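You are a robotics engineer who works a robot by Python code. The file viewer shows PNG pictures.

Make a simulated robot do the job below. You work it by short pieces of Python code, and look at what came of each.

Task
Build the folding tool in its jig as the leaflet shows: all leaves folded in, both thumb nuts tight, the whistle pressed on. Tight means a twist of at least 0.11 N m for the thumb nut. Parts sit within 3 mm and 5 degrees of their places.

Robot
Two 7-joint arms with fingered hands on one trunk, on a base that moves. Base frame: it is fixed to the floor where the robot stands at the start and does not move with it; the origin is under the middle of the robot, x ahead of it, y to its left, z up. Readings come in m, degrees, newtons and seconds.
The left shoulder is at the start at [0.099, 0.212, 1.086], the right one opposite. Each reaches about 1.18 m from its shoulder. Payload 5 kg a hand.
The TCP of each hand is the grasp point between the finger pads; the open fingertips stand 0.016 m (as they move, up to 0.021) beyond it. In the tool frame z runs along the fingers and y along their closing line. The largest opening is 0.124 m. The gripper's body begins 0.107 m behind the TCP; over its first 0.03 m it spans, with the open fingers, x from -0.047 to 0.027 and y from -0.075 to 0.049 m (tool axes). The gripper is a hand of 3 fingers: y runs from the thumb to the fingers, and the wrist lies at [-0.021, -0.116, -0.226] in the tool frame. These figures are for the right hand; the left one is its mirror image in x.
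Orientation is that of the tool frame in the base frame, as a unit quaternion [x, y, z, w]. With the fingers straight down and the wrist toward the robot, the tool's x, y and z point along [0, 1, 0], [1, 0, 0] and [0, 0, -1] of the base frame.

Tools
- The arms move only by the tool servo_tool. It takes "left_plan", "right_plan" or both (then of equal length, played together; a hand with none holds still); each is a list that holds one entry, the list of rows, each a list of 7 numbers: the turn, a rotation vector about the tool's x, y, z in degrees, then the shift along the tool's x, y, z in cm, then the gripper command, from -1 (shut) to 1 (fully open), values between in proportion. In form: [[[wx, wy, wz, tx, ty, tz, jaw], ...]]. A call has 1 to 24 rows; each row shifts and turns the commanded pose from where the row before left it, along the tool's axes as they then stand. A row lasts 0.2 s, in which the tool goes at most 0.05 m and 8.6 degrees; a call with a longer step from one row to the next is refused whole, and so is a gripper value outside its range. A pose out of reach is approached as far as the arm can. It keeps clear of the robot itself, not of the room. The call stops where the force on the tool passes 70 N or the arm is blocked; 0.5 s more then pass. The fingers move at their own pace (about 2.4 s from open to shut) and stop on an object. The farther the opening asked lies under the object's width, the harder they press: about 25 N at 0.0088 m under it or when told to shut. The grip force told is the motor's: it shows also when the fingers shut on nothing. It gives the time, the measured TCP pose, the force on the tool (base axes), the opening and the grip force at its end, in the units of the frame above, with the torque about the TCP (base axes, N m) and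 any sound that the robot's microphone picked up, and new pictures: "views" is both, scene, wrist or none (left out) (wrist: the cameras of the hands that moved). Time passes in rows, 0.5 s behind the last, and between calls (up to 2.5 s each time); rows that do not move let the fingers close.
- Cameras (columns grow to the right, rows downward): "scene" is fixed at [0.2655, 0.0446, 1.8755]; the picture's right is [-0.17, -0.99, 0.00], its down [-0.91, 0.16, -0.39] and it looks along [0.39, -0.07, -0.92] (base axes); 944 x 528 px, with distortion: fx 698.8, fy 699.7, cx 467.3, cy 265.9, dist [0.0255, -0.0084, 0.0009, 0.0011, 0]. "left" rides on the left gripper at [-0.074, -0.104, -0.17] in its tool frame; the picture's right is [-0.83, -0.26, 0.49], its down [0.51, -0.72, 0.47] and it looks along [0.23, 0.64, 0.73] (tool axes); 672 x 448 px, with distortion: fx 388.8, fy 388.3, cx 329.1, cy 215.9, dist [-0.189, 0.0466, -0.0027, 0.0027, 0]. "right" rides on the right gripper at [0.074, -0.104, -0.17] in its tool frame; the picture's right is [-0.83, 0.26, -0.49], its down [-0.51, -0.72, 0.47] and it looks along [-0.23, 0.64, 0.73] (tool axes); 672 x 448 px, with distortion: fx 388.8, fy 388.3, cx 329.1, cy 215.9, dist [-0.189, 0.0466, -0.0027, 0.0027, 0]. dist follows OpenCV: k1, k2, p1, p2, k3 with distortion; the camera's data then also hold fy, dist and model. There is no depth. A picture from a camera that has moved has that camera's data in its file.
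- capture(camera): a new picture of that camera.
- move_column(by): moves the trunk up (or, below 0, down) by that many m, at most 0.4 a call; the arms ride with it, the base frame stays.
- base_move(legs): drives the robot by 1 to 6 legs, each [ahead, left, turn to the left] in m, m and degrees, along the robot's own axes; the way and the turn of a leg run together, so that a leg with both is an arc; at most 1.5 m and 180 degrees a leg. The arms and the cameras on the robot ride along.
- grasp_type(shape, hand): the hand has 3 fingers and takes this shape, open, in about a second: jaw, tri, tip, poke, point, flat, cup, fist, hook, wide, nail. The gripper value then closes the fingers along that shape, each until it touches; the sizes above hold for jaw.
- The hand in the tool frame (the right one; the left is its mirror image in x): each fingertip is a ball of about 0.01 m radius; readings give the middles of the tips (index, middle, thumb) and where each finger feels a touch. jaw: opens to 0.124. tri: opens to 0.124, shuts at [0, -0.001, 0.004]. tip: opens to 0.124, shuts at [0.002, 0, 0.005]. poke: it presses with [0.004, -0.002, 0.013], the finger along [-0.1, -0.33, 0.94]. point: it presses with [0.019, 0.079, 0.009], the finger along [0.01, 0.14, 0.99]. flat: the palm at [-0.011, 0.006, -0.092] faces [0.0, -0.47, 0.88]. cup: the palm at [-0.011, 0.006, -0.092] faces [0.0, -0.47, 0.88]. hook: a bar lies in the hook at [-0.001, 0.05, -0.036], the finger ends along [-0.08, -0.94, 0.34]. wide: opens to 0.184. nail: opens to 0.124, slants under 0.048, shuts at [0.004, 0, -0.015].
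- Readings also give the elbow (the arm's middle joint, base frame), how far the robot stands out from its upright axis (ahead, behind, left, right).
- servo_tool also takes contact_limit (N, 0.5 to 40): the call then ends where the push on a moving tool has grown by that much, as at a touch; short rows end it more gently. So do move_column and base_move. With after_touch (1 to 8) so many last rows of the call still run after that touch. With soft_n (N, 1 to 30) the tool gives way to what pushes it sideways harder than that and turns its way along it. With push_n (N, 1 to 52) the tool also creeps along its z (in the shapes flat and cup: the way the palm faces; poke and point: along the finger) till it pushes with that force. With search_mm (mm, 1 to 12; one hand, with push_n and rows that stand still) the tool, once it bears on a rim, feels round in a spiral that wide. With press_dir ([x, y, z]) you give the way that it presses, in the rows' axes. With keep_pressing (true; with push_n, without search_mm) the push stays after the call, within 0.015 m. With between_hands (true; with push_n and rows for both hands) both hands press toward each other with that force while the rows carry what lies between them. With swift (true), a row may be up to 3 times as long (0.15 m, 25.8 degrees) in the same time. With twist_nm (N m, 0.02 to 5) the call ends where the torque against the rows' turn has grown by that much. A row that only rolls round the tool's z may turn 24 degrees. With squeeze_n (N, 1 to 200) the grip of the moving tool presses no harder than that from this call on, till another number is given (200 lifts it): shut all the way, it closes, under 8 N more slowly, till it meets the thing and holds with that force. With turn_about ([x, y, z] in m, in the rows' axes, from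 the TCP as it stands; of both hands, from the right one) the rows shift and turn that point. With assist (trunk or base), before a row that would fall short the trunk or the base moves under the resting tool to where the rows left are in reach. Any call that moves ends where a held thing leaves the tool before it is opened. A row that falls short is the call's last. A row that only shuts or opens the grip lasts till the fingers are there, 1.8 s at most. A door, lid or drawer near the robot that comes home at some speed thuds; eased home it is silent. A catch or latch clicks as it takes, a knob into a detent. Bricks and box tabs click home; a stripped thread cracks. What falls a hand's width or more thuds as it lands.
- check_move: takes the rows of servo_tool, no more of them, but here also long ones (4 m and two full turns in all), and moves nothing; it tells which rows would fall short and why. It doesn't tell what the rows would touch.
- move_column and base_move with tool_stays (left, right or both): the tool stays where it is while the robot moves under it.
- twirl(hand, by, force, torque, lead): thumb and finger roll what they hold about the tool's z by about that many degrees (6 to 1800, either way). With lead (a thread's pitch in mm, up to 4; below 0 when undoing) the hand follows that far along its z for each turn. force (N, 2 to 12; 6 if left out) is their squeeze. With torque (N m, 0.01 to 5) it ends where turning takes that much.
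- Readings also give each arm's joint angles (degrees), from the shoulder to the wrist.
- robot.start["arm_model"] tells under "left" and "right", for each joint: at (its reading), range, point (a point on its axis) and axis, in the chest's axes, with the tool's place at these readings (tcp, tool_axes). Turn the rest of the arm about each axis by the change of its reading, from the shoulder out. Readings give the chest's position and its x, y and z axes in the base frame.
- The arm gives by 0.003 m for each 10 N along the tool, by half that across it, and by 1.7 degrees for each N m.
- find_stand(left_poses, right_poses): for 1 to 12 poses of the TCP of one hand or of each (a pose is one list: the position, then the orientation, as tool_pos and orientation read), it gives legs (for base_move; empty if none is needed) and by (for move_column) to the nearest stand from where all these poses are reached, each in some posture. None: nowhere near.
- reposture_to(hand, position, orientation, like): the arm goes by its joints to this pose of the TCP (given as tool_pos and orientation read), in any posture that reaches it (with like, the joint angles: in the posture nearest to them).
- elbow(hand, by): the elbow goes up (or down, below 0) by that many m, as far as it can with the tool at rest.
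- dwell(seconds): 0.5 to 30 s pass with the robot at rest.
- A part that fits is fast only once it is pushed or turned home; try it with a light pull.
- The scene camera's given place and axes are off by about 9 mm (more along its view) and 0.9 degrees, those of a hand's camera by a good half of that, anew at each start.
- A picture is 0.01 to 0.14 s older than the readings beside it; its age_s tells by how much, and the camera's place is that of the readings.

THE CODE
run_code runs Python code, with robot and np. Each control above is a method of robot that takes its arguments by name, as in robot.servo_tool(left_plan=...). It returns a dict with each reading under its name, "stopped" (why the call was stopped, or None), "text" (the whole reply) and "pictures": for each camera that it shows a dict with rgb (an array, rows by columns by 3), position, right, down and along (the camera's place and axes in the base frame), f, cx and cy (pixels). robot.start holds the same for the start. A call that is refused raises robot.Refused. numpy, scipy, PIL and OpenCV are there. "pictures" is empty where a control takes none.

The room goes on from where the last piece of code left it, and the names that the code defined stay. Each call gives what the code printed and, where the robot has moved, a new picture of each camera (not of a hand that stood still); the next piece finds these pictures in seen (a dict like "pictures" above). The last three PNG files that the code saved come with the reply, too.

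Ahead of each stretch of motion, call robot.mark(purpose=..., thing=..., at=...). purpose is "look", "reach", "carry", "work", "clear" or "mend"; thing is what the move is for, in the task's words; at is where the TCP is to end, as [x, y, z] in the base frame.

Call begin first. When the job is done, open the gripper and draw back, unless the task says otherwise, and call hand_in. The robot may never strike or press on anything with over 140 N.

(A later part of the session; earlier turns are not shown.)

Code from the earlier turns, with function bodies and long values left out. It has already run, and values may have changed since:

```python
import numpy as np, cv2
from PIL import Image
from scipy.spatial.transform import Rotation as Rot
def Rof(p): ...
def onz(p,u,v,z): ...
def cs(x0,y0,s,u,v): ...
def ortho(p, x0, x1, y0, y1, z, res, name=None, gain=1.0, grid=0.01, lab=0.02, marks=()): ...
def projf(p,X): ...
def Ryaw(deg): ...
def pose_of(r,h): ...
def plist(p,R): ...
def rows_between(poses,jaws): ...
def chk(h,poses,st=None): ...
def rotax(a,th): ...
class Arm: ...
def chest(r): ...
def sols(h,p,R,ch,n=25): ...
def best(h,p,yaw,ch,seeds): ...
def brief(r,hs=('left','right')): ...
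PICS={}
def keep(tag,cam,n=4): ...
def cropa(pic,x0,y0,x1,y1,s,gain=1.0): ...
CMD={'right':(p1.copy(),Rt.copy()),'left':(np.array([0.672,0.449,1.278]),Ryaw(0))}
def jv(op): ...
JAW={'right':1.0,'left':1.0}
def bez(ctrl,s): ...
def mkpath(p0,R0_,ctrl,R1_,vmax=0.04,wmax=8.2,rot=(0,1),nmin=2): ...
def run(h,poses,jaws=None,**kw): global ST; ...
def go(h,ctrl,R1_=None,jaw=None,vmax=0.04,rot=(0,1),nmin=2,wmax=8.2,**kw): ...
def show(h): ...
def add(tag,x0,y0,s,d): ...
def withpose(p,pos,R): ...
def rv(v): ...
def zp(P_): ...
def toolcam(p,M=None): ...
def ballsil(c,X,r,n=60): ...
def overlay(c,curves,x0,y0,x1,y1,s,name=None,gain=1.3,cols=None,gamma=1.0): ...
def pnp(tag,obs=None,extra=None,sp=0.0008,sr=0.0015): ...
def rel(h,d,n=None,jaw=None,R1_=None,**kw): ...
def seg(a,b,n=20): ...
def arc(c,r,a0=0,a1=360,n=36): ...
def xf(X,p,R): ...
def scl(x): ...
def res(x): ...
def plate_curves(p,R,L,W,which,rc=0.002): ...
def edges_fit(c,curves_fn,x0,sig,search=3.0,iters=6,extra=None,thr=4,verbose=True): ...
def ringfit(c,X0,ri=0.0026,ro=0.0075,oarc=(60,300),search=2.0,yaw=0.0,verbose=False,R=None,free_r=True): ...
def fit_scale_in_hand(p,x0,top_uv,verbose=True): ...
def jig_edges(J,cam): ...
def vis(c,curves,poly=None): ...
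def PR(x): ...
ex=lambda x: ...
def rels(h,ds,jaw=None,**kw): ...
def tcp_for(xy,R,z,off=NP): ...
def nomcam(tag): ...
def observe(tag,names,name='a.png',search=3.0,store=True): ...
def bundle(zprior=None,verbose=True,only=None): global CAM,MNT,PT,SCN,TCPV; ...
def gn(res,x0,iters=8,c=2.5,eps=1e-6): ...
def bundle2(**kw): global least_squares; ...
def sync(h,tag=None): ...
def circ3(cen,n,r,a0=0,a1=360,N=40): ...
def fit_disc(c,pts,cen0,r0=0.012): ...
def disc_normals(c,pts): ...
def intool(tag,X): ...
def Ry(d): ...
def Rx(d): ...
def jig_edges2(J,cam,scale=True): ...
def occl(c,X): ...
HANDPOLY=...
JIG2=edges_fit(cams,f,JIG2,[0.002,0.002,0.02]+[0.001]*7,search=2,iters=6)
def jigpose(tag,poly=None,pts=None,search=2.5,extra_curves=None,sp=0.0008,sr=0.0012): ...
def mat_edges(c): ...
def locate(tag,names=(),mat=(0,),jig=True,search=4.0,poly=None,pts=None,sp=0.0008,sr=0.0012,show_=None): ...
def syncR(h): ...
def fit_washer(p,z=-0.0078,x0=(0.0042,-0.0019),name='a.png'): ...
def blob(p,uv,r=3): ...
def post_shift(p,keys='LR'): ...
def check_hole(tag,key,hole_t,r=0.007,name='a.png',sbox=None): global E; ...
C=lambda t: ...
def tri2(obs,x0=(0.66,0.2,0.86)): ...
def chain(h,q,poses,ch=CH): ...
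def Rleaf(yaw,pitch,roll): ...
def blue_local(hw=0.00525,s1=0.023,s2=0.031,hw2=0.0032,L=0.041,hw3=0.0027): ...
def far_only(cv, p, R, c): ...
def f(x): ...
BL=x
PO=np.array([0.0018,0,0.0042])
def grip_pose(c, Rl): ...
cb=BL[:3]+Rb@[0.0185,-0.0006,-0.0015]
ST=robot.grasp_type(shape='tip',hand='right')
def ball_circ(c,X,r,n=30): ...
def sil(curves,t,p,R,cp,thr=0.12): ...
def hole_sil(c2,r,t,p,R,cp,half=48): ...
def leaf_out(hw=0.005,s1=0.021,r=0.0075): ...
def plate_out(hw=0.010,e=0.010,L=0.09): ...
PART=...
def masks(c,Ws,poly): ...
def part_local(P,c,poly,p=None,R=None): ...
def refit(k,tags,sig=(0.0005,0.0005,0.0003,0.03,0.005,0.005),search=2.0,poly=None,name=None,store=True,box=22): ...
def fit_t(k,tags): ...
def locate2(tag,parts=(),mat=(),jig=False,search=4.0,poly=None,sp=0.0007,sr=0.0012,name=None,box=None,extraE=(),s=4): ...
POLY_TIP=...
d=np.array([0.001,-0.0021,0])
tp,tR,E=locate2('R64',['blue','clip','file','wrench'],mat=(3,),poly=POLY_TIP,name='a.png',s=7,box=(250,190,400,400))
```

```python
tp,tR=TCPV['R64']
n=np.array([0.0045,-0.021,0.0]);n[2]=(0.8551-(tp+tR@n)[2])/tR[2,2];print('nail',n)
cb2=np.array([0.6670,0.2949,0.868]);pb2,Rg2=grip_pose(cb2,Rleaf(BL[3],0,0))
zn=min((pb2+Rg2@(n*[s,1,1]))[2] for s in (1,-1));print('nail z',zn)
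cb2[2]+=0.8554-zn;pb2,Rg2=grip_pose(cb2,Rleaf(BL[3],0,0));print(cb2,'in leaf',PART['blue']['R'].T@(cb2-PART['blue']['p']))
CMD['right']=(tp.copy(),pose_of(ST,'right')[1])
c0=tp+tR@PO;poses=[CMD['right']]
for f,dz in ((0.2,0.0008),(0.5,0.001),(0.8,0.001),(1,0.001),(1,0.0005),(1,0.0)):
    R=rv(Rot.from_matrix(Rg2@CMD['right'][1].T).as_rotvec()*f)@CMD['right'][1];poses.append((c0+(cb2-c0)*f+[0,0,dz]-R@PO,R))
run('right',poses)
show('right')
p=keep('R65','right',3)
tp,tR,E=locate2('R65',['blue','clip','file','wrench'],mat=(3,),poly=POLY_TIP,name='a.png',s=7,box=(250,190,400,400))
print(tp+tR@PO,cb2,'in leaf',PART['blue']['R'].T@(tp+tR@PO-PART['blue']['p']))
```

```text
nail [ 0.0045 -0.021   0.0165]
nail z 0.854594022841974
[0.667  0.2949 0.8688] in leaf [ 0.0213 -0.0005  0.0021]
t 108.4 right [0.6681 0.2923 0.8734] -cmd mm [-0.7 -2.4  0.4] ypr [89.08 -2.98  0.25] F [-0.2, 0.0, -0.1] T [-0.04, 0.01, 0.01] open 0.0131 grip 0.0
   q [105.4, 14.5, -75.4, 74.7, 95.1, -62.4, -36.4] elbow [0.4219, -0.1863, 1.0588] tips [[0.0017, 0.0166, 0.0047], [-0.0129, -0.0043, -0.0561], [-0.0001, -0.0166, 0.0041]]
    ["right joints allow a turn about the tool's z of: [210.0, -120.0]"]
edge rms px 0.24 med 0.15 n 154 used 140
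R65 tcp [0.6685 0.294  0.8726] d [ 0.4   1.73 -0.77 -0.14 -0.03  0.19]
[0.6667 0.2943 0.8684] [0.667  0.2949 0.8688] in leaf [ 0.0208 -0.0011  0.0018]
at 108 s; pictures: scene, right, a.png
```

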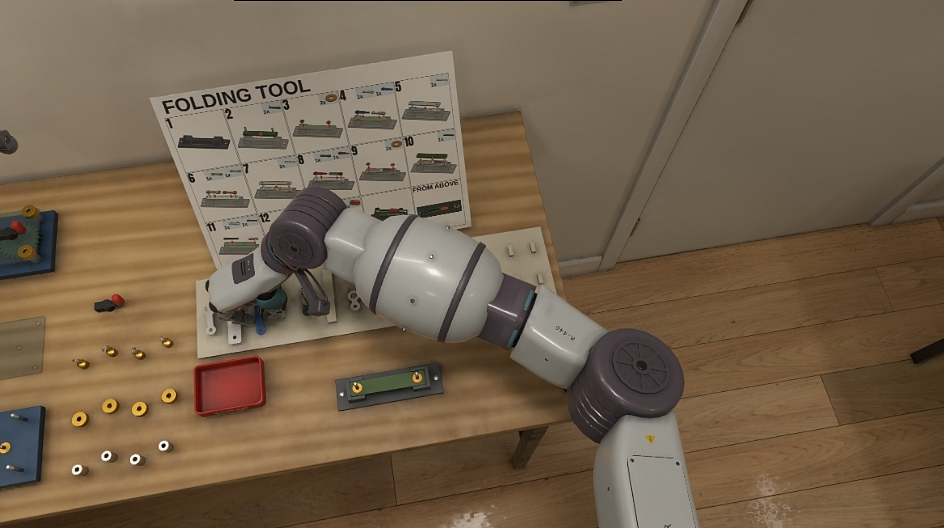

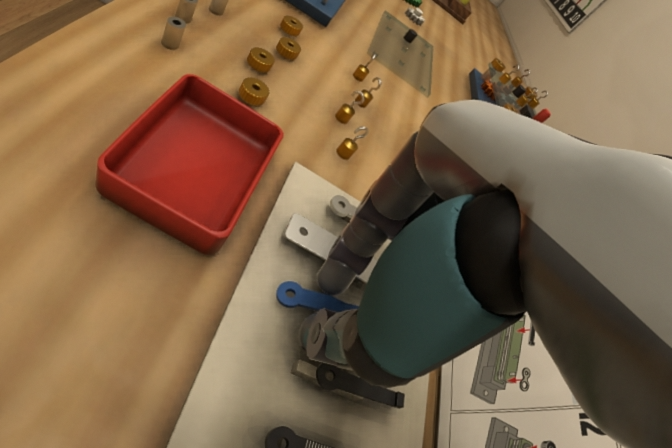

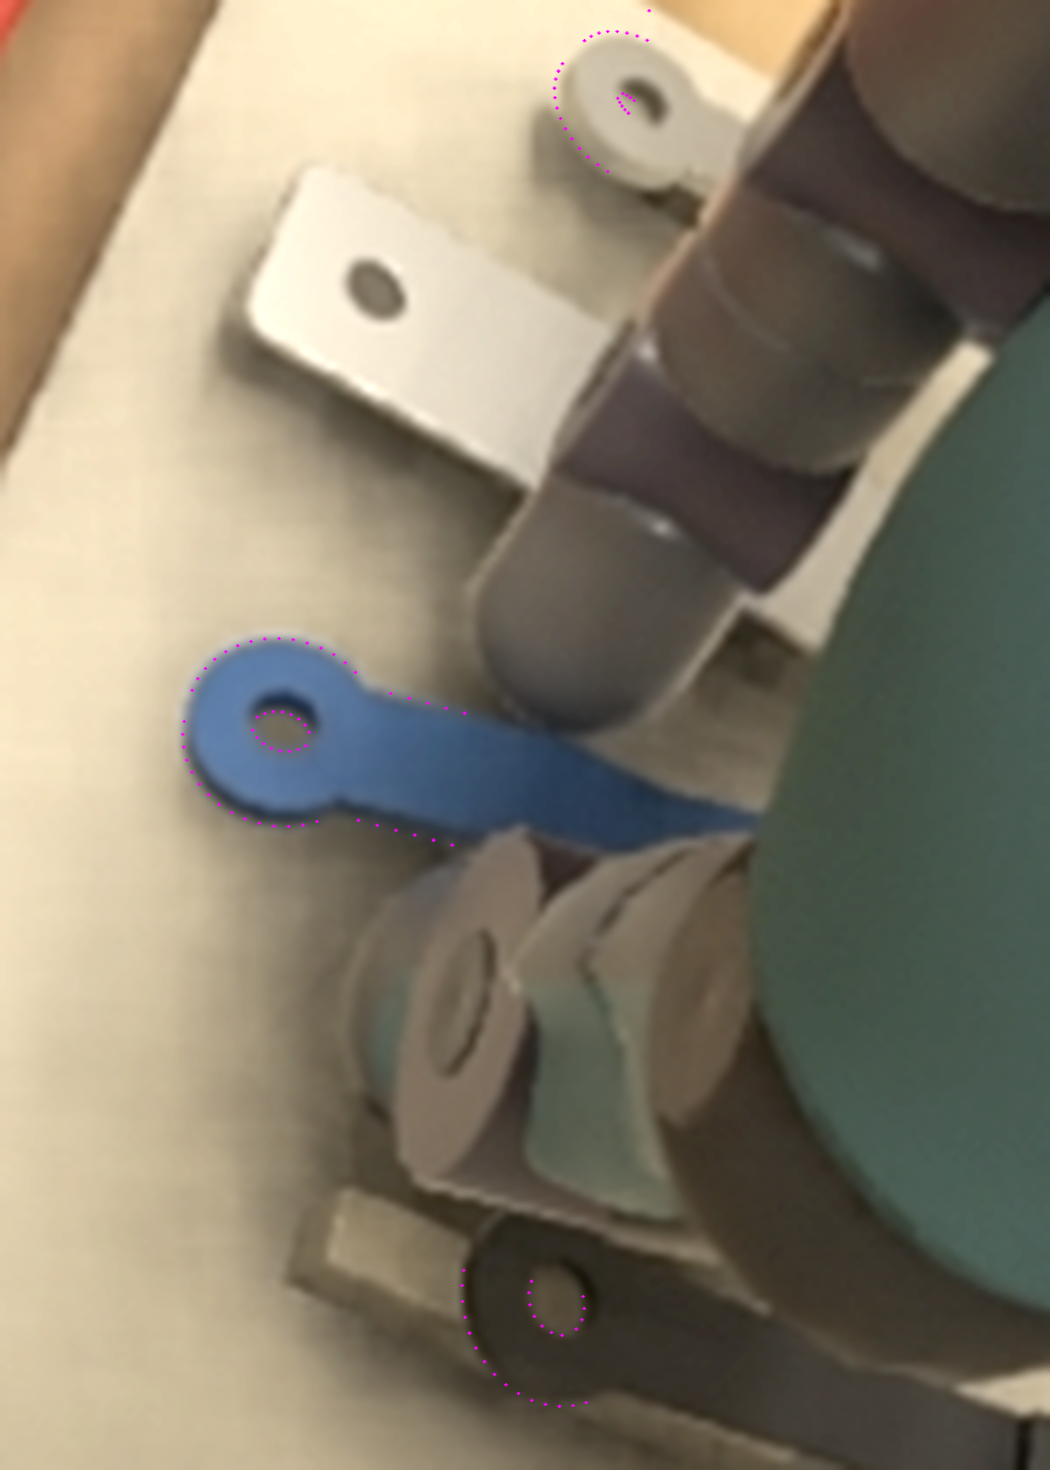

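```python
rels('right',[(0,0.0005,0),(0,0.0005,0),(0,0.0005,0)],jaw=-1,squeeze_n=6)
show('right')
p=keep('R66','right',3)
tp,tR,E=locate2('R66',['clip','file','wrench'],mat=(3,),poly=POLY_TIP)
P=PART['blue']
overlay(CAM['R66'],[xf(X,P['p'],P['R']) for X in part_local(P,CAM['R66'],POLY_TIP)],250,230,380,370,8,'a.png',gain=1.3,gamma=0.8)
```

```text
t 109.9 right [0.6682 0.2942 0.8739] -cmd mm [-0.6 -1.   0.9] ypr [89.08 -2.98  0.25] F [-0.2, 1.6, 2.7] T [0.06, -0.01, 0.0] open 0.0044 grip 5.4
   q [105.4, 14.4, -75.4, 74.6, 95.1, -62.4, -36.4] elbow [0.4251, -0.1835, 1.0564] tips [[0.0037, 0.0083, 0.0034], [-0.0121, -0.0039, -0.0673], [0.0012, -0.0085, 0.0025]]
    ['left_mean force: [0.06, -0.28, -0.16]', 'right_mean force: [0.01, 0.83, 2.11]', 'right_touch: [[0.0028, 0.0039, 0.0092], -, [0.0007, -0.0016, 0.0092]]', "right joints allow a turn about the tool's z of: [210.0, -100.0]"]
edge rms px 0.27 med 0.20 n 100 used 94
R66 tcp [0.6685 0.2962 0.8735] d [ 0.3   1.98 -0.42 -0.14 -0.03  0.18]
at 110 s; pictures: scene, right, a.png
```

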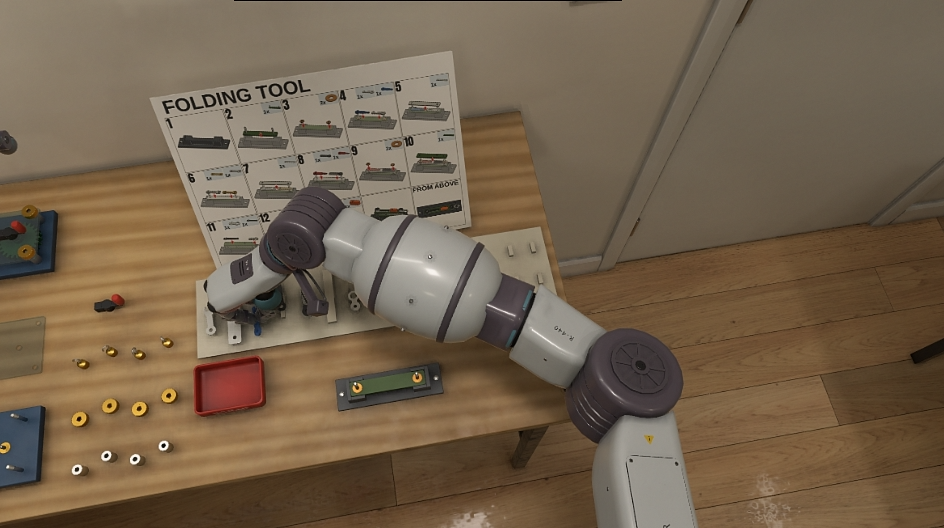

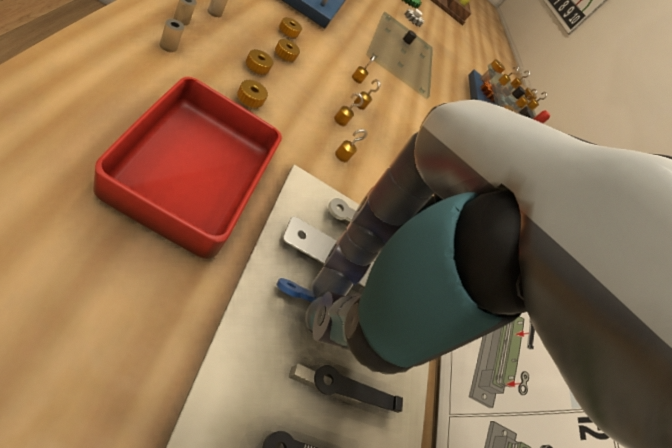

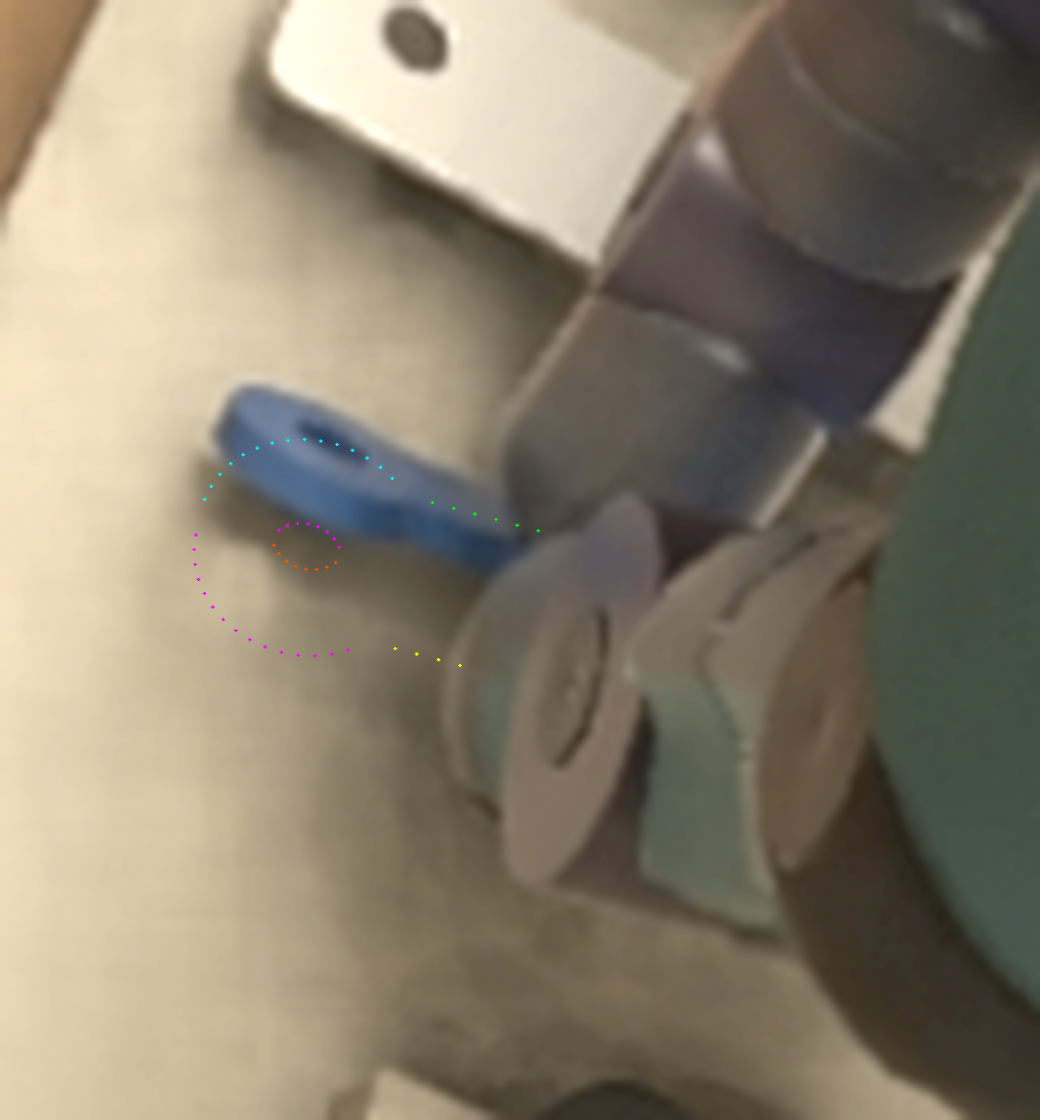

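```python
s=keep('SR66','scene',3);CAM['SR66']=withpose(s,*SCN)
c=CAM['R66'];P=PART['blue']
def outl(p,R,t=0.003):
    cv=blue_local(*BL[6:]);return [xf(X,p,R) for X in cv]+[xf(X-[0,0,t],p,R) for X in cv[1:]]
POLY66=[[(345,190),(370,145),(415,120),(430,95),(672,95),(672,448),(385,448),(380,392),(335,372),(303,345),(303,310),(313,298),(311,280),(320,258)]]
best_=None
for roll in (-35,-45,-55):
  for dy in (0.002,0.005):
    p0=P['p']+[0,dy,0.002];R0=Rleaf(BL[3]-0.1,BL[4]-0.1,np.radians(roll))
    for it in range(2):
        L=part_local(dict(P,holes=[]),c,POLY66,p0,R0)+[arc([0,0,0],0.0026,n=14),arc([0,0,0],0.0075,200,310,12)]
        f=lambda x:[xf(X,p0+x[:3],R0@Rleaf(*x[3:])) for X in L]
        if it==0:
            uv=np.array(cs(250,230,8,333,442));p0=onz(c,*uv,p0[2])
        x=edges_fit(c,f,np.zeros(6),[0.002,0.002,0.001,0.15,0.15,0.2],search=3,verbose=it==1);p0=p0+x[:3];R0=R0@Rleaf(*x[3:])
    print(p0,Rot.from_matrix(R0).as_euler('ZYX',degrees=True))
i1=overlay(c,outl(p0,R0),260,250,360,340,10,gain=1.3,gamma=0.8,cols=[(255,0,255)]*9+[(0,255,255)]*9)
u,v=np.round(projf(CAM['SR66'],p0)[0]).astype(int)
i2=overlay(CAM['SR66'],outl(p0,R0),u-22,v-30,u+23,v+15,20,gain=1.3,gamma=0.8,cols=[(255,0,255)]*9+[(0,255,255)]*9)
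Image.fromarray(np.hstack([i1,i2])).save('a.png')
```

```text
edge rms px 0.14 med 0.09 n 65 used 64
[0.6462 0.3    0.8623] [  4.1523  -1.9769 -41.9824]
edge rms px 0.14 med 0.10 n 65 used 64
[0.6462 0.3    0.8623] [  4.4118  -1.6706 -42.0192]
edge rms px 0.14 med 0.10 n 65 used 64
[0.6462 0.3    0.8623] [  4.1164  -2.075  -41.9996]
edge rms px 0.14 med 0.10 n 65 used 64
[0.6462 0.3    0.8623] [  4.2294  -1.8875 -41.9737]
edge rms px 0.15 med 0.11 n 65 used 65
[0.6462 0.3    0.8624] [  4.3422  -1.9058 -41.9961]
edge rms px 0.14 med 0.10 n 65 used 64
[0.6462 0.3    0.8623] [  4.1785  -1.9644 -41.9803]
at 110 s; pictures: a.png
```

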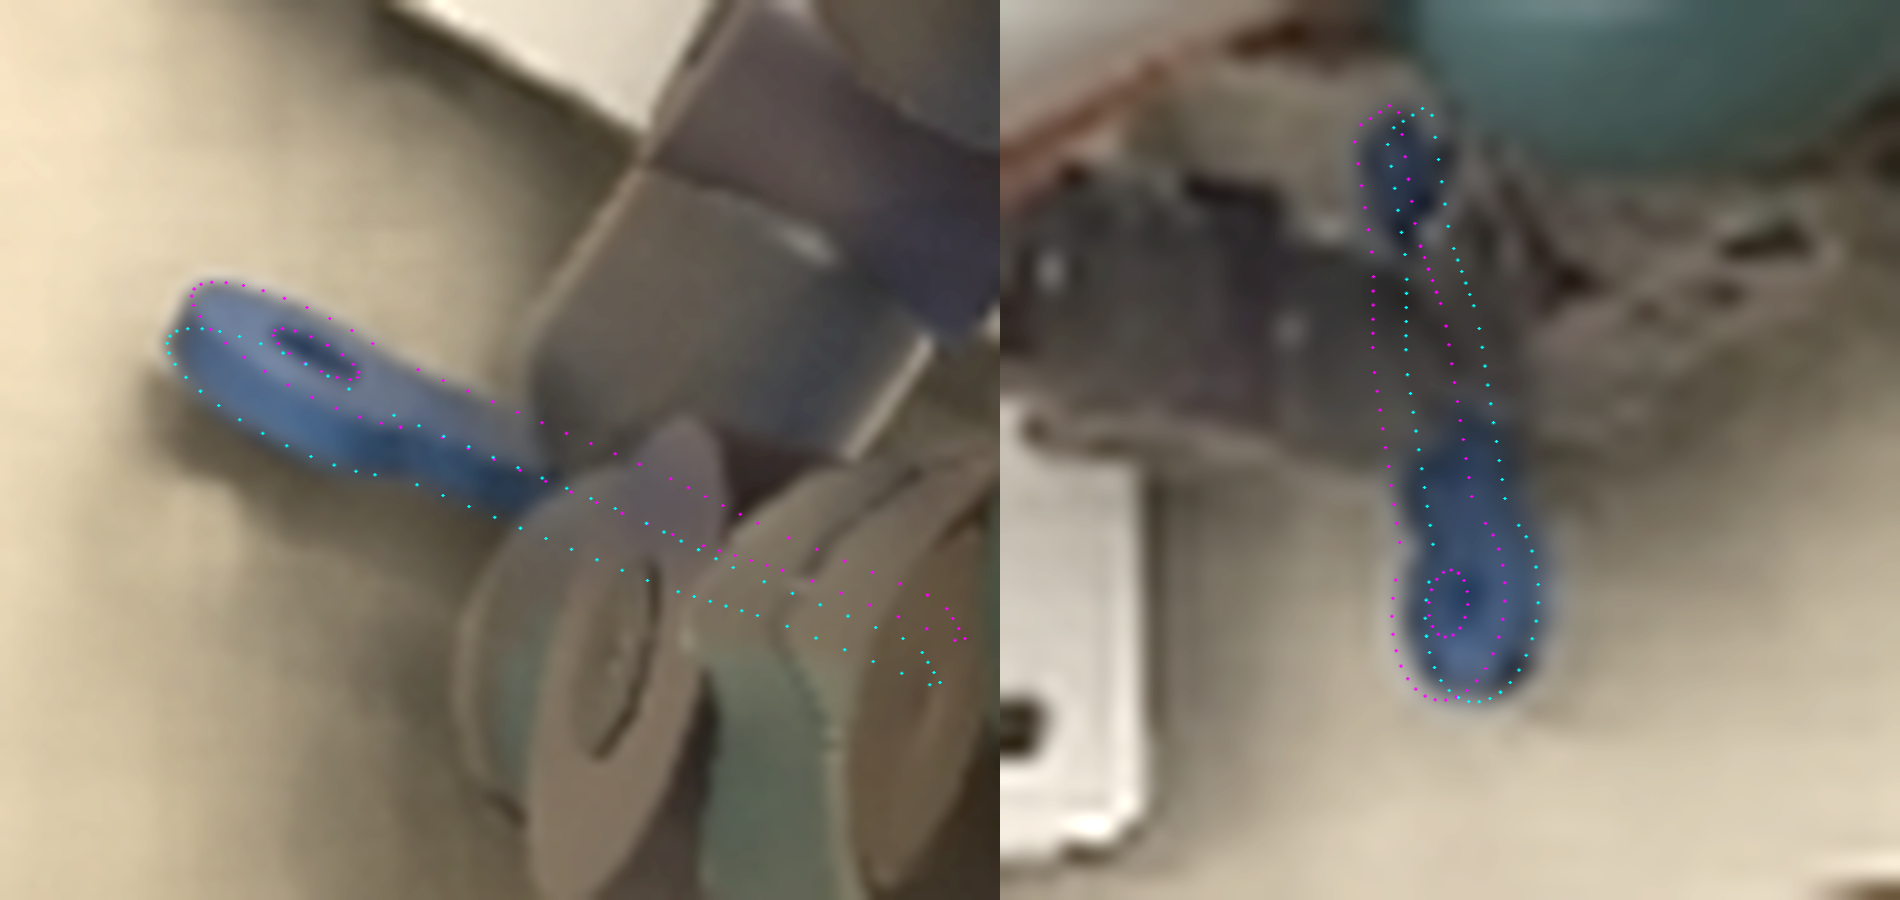

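```python
sync('right')
robot.mark(purpose='mend',thing='blue driver leaf',at=[0.665,0.24,0.90])
rels('right',[(0,-0.0005,0.001),(0,-0.001,0.004),(0,-0.001,0.011),(0,-0.003,0.02),(0,-0.012,0.027),(0,-0.02,0.029)],jaw=jv(0.008))
ST=robot.grasp_type(shape='point',hand='right');JAW['right']=1.0
show('right')
p=keep('R67','right',3);s=keep('SR67','scene',3);CAM['SR67']=withpose(s,*SCN)
ortho(CAM['SR67'],0.50,0.76,0.14,0.42,0.858,0.00025,'a.png',gain=1.1)
```

```text
t 113.2 right [0.6689 0.2734 0.9015] -cmd mm [ 0.7 -0.8 -1.4] ypr [89.08 -2.98  0.14] F [0.9, 0.0, -0.7] T [0.02, 0.0, 0.01] open 0.0 grip 0.1
   q [107.2, 16.5, -74.7, 76.5, 96.5, -64.0, -35.9] elbow [0.4218, -0.2047, 1.0728] tips [[0.0187, 0.0816, -0.0027], [-0.0131, -0.009, -0.0671], [0.0251, 0.0397, -0.0326]]
at 113 s; pictures: scene, right, a.png
```

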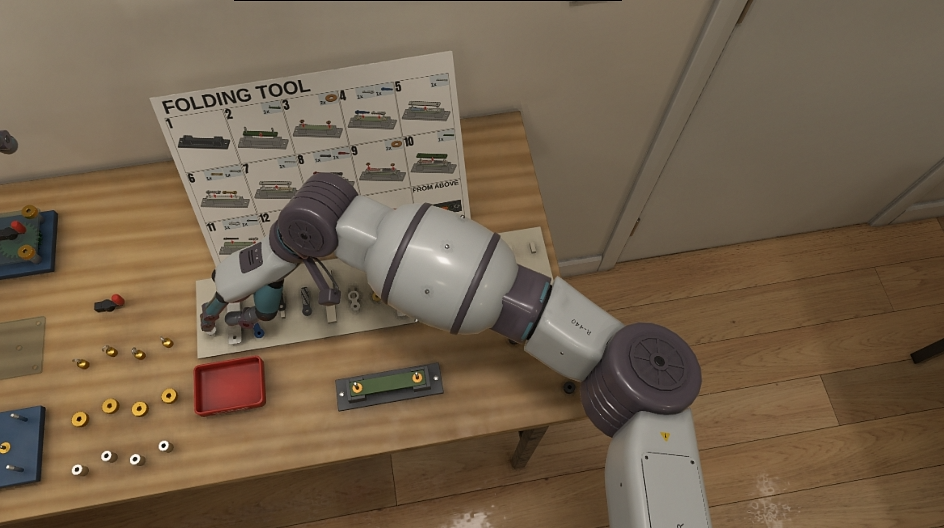

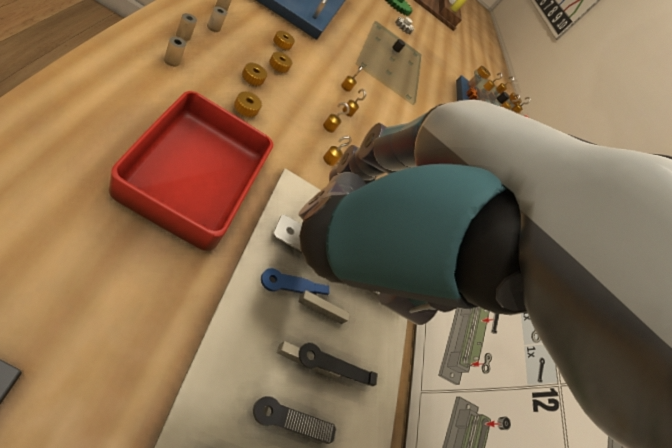

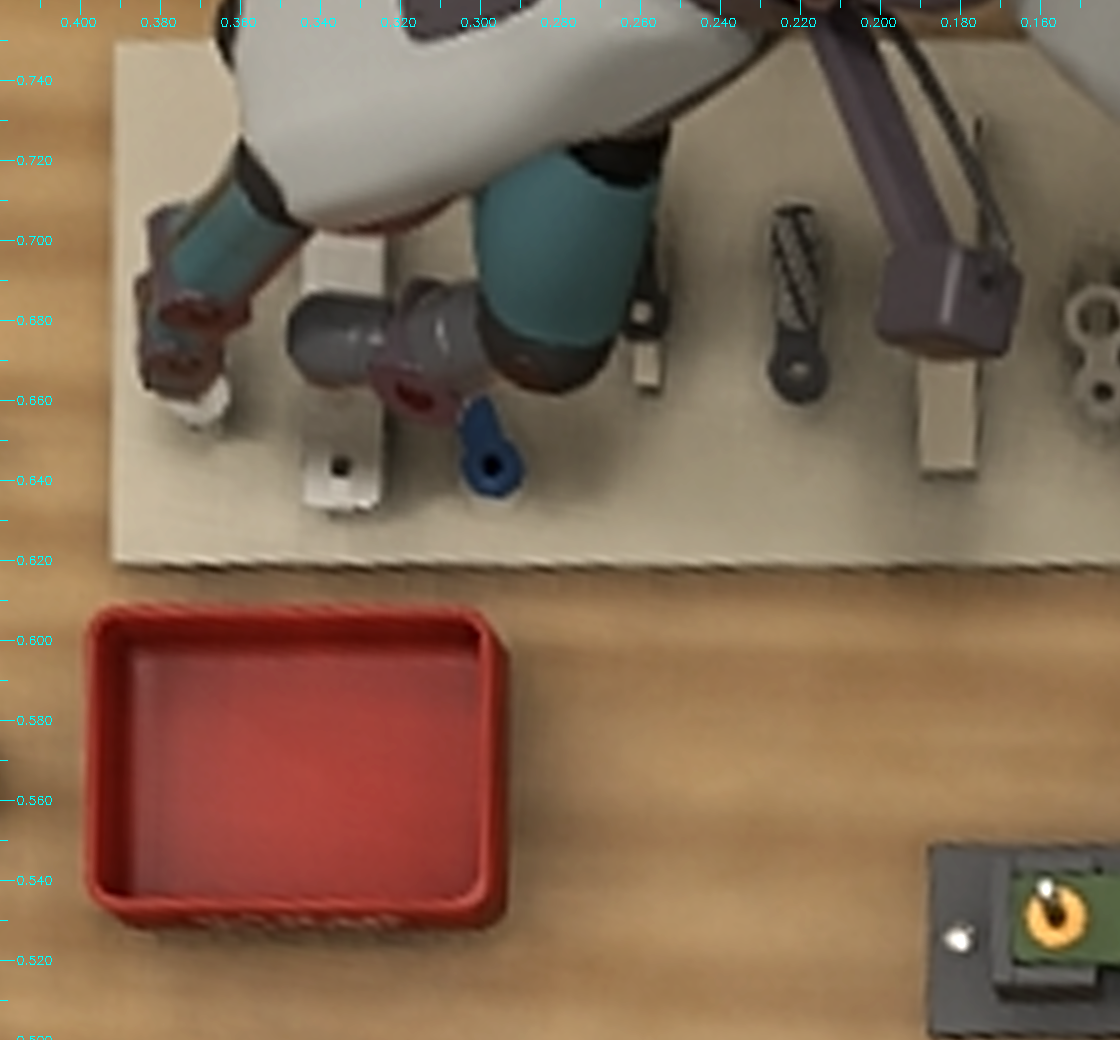

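```python
POLY_PT=[[(298,205),(330,170),(370,120),(430,95),(672,95),(672,448),(560,448),(470,330),(410,328),(370,295),(310,275)]]
tp,tR,E=locate2('R67',['clip','file'],mat=(),poly=POLY_PT)
PART['blue'].update(p=np.array([0.6435,0.2972,0.8581]),R=Rleaf(np.radians(15),0,0))
PART['blue']['out']=leaf_out()+[seg([0.040,0.003,0],[0.031,0.003,0],8)]
refit('blue',['R67'],sig=(0.002,0.002,0.00002,0.1,0.0002,0.0002),search=3.5,poly=POLY_PT+[[(298,288),(350,305),(350,325),(298,305)]])
P=PART['blue'];print(P['p'],Rot.from_matrix(P['R']).as_euler('ZYX',degrees=True))
overlay(CAM['R67'],outl(P['p'],P['R']),240,250,400,448,7,'a.png',gain=1.3,gamma=0.8,cols=[(255,0,255)]*9+[(0,255,255)]*9)
ortho(CAM['R67'],0.62,0.74,0.20,0.34,0.8635,0.0001,'b.png',gain=1.2)
for z in (0.875,0.88): print(onz(CAM['R67'],211,233,z),onz(CAM['SR67'],264,359,z))
```

```text
edge rms px 0.20 med 0.18 n 92 used 87
R67 tcp [0.6699 0.2758 0.9006] d [ 0.98  2.43 -0.94 -0.03  0.01  0.08]
edge rms px 0.16 med 0.13 n 73 used 69
blue d [ 0.78  0.28 -0.  ] [ 3.48  0.   -0.  ]
[0.6443 0.2975 0.8581] [18.4824 -0.     -0.0001]
[0.5969 0.2937 0.875 ] [0.5944 0.2875 0.875 ]
[0.5968 0.2904 0.88  ] [0.5928 0.2863 0.88  ]
at 113 s; pictures: a.png, b.png
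```

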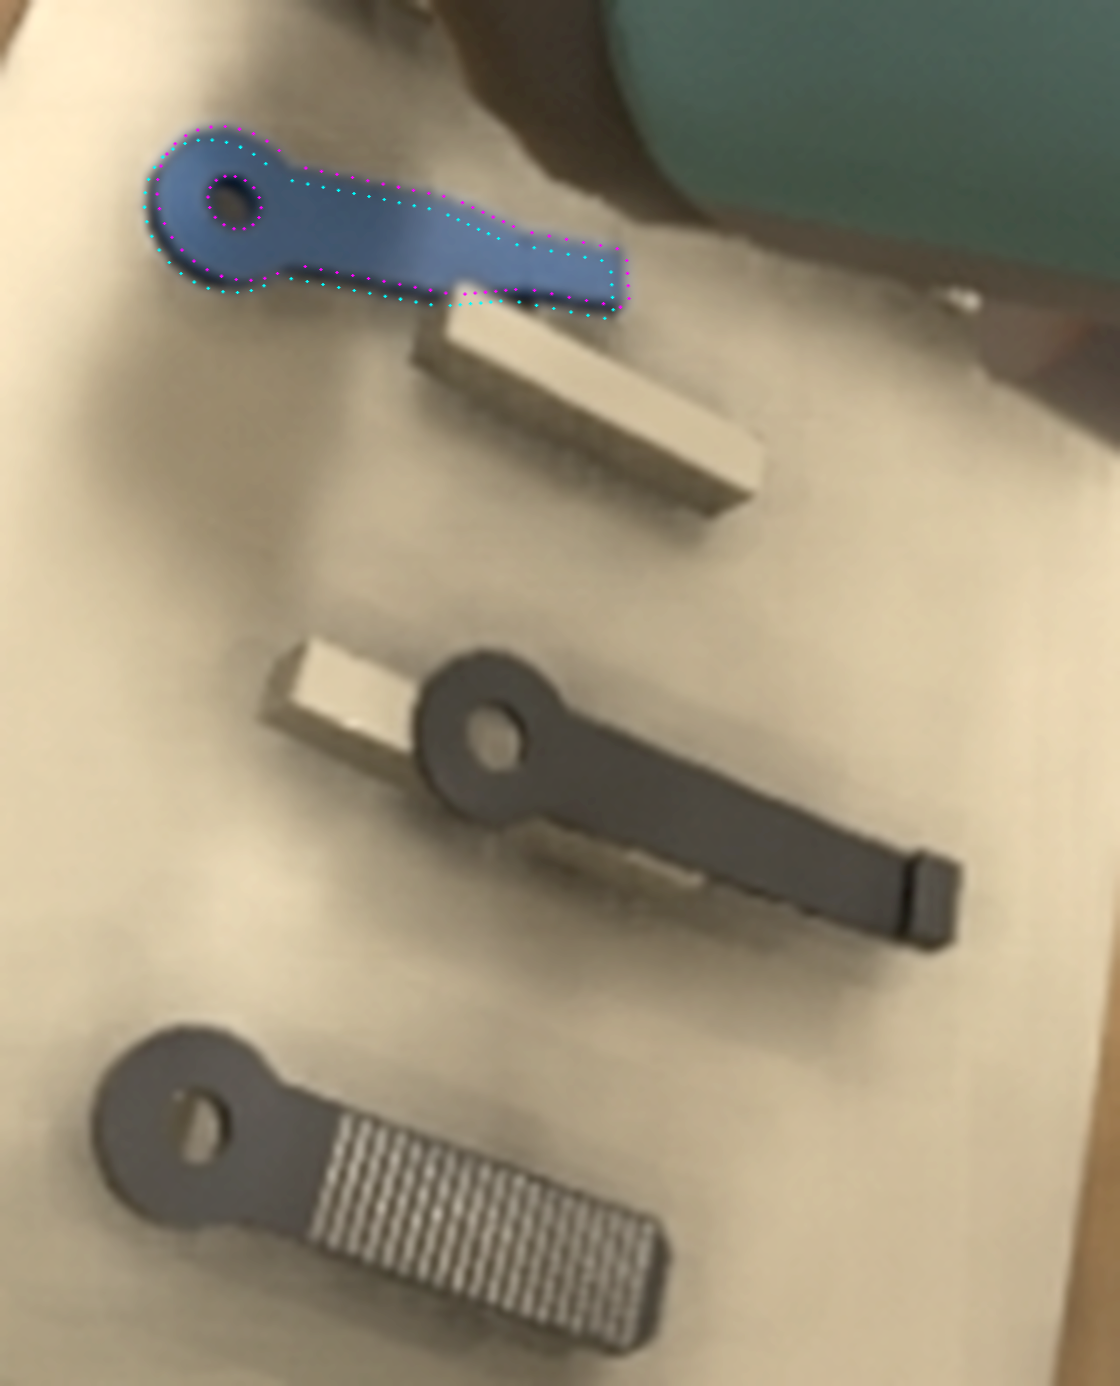

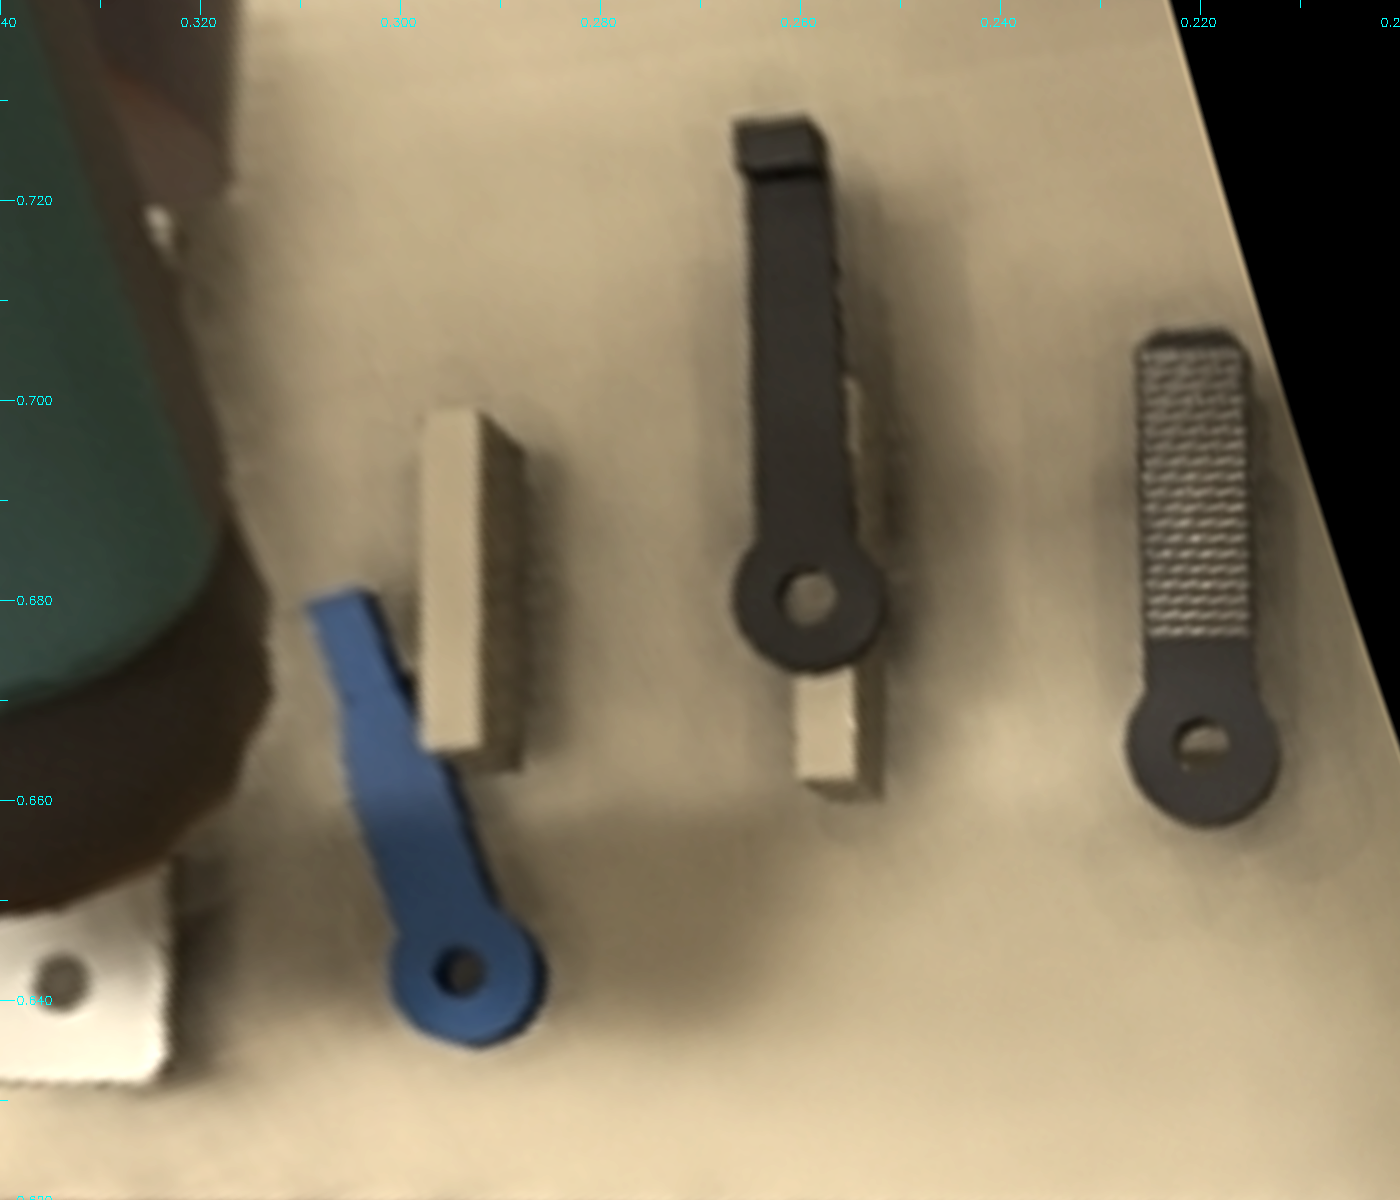

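```python
sync('right','R67')
Rp=Ryaw(90);tipP=np.array([0.0187,0.0805,-0.002])
tgt=np.array([0.6443,0.2975,0.8581+0.0095+0.006])-Rp@tipP;print(tgt)
robot.mark(purpose='mend',thing='blue driver leaf',at=[float(v) for v in tgt])
p0=CMD['right'][0]
go('right',[[tgt[0],tgt[1]+0.005,p0[2]],tgt+[0,0,0.012],tgt],Rp,vmax=0.025)
show('right')
p=keep('R68','right',3);s=keep('SR68','scene',3);CAM['SR68']=withpose(s,*SCN)
tp,tR,E=locate2('R68',['ring','file'],mat=(),poly=POLY_PT)
B=tp+tR@PICS['R68']['tips'][0];print(B)
u,v=np.round(projf(CAM['SR68'],B)[0]).astype(int)
P=PART['blue']
overlay(CAM['SR68'],[ball_circ(CAM['SR68'],B,0.0095)]+outl(P['p'],P['R']),u-30,v-30,u+30,v+30,14,'a.png',gain=1.4,gamma=0.8)
```

```text
[0.663  0.217  0.8716]
t 114.6 right [0.6613 0.2147 0.8714] -cmd mm [-1.7 -2.3 -0.2] ypr [89.77 -0.23  0.23] F [0.4, 0.3, 0.4] T [-0.02, -0.01, 0.0] open 0.0 grip 0.0
   q [105.5, 22.0, -75.5, 80.6, 96.0, -65.1, -37.5] elbow [0.4085, -0.2471, 1.0631] tips [[0.0188, 0.0766, 0.0005], [-0.0142, -0.008, -0.0686], [0.023, 0.0371, -0.0324]]
    ["right joints allow a turn about the tool's z of: [200.0, -130.0]"]
edge rms px 0.24 med 0.18 n 82 used 70
R68 tcp [0.6618 0.216  0.8719] d [ 0.48  1.31  0.53  0.03  0.   -0.09]
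[0.6434 0.2927 0.8719]
at 115 s; pictures: scene, right, a.png
```

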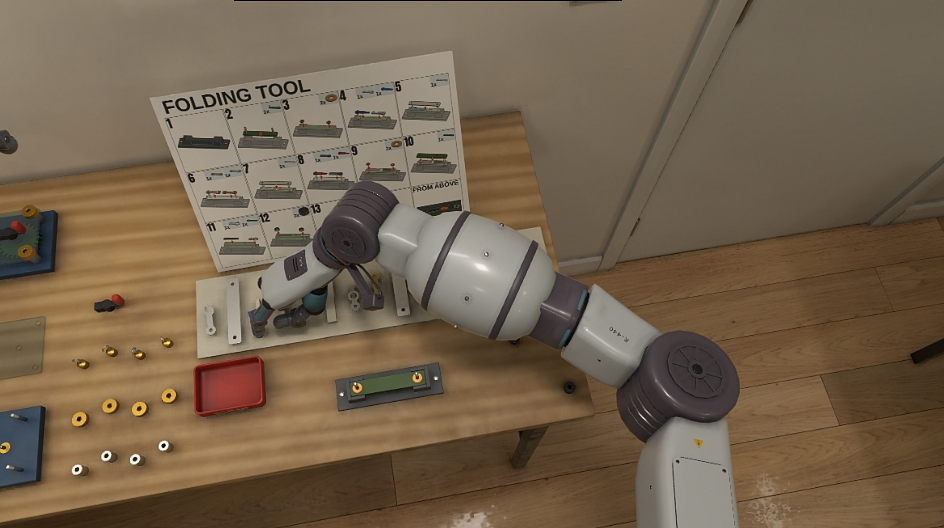

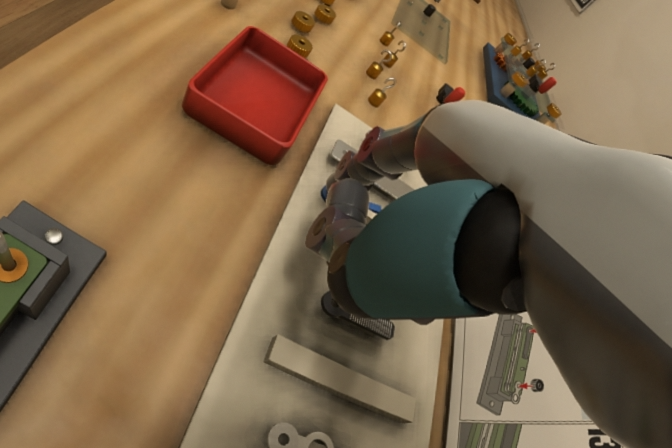

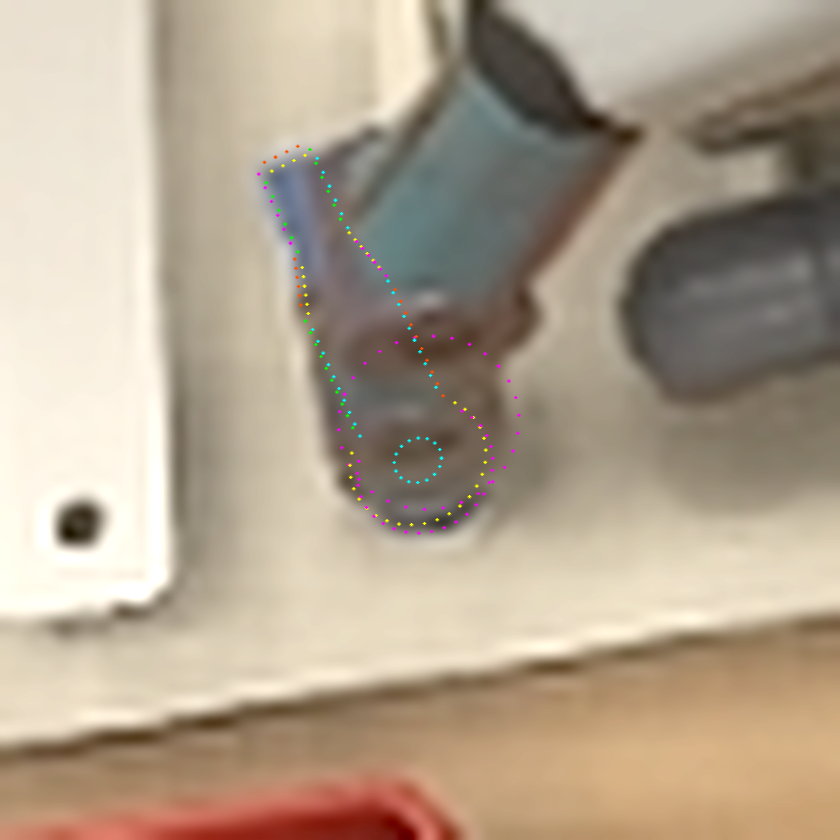

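```python
sync('right','R68');syncR('right')
d=np.array([0.0005,0.0036,0])
rels('right',[d*0.6,d+[0,0,-0.0015],d+[0,0,-0.003],d+[0,0,-0.0042],d+[0,0,-0.0054],d+[0,0,-0.0066],d+[0,0,-0.0078]],contact_limit=2.5)
show('right')
p=keep('R69','right',3);s=keep('SR69','scene',3);CAM['SR69']=withpose(s,*SCN)
tp,tR,E=locate2('R69',['ring'],mat=(),jig=True,poly=POLY_PT)
B=tp+tR@PICS['R69']['tips'][0];print(B)
i1=overlay(CAM['SR69'],[ball_circ(CAM['SR69'],B,0.0095)]+outl(P['p'],P['R']),u-30,v-30,u+30,v+30,14,gain=1.4,gamma=0.8)
i2=overlay(CAM['R69'],[ball_circ(CAM['R69'],B,0.0095)]+outl(P['p'],P['R']),305,140,389,224,10,gain=1.4,gamma=0.8)
Image.fromarray(np.hstack([i1,i2])).save('a.png')
```

```text
t 116.3 right [0.6634 0.2197 0.865 ] -cmd mm [1.1 0.1 0.9] ypr [89.77 -0.23  0.34] F [0.5, -0.1, 1.5] T [0.08, 0.01, -0.01] open 0.0 grip 0.0
   q [105.1, 21.4, -75.6, 80.0, 95.6, -64.9, -37.8] elbow [0.4086, -0.2415, 1.0591] tips [[0.0188, 0.0766, 0.0005], [-0.0142, -0.008, -0.0686], [0.0228, 0.0374, -0.0326]]
    ['right_touch: [[0.0175, 0.0782, 0.0082], -, -]', "right joints allow a turn about the tool's z of: [200.0, -130.0]"]
edge rms px 0.20 med 0.15 n 93 used 93
R69 tcp [0.6628 0.2203 0.8656] d [-0.64  0.65  0.57 -0.   -0.06  0.04]
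[0.6442 0.297  0.8655]
at 116 s; pictures: scene, right, a.png
```

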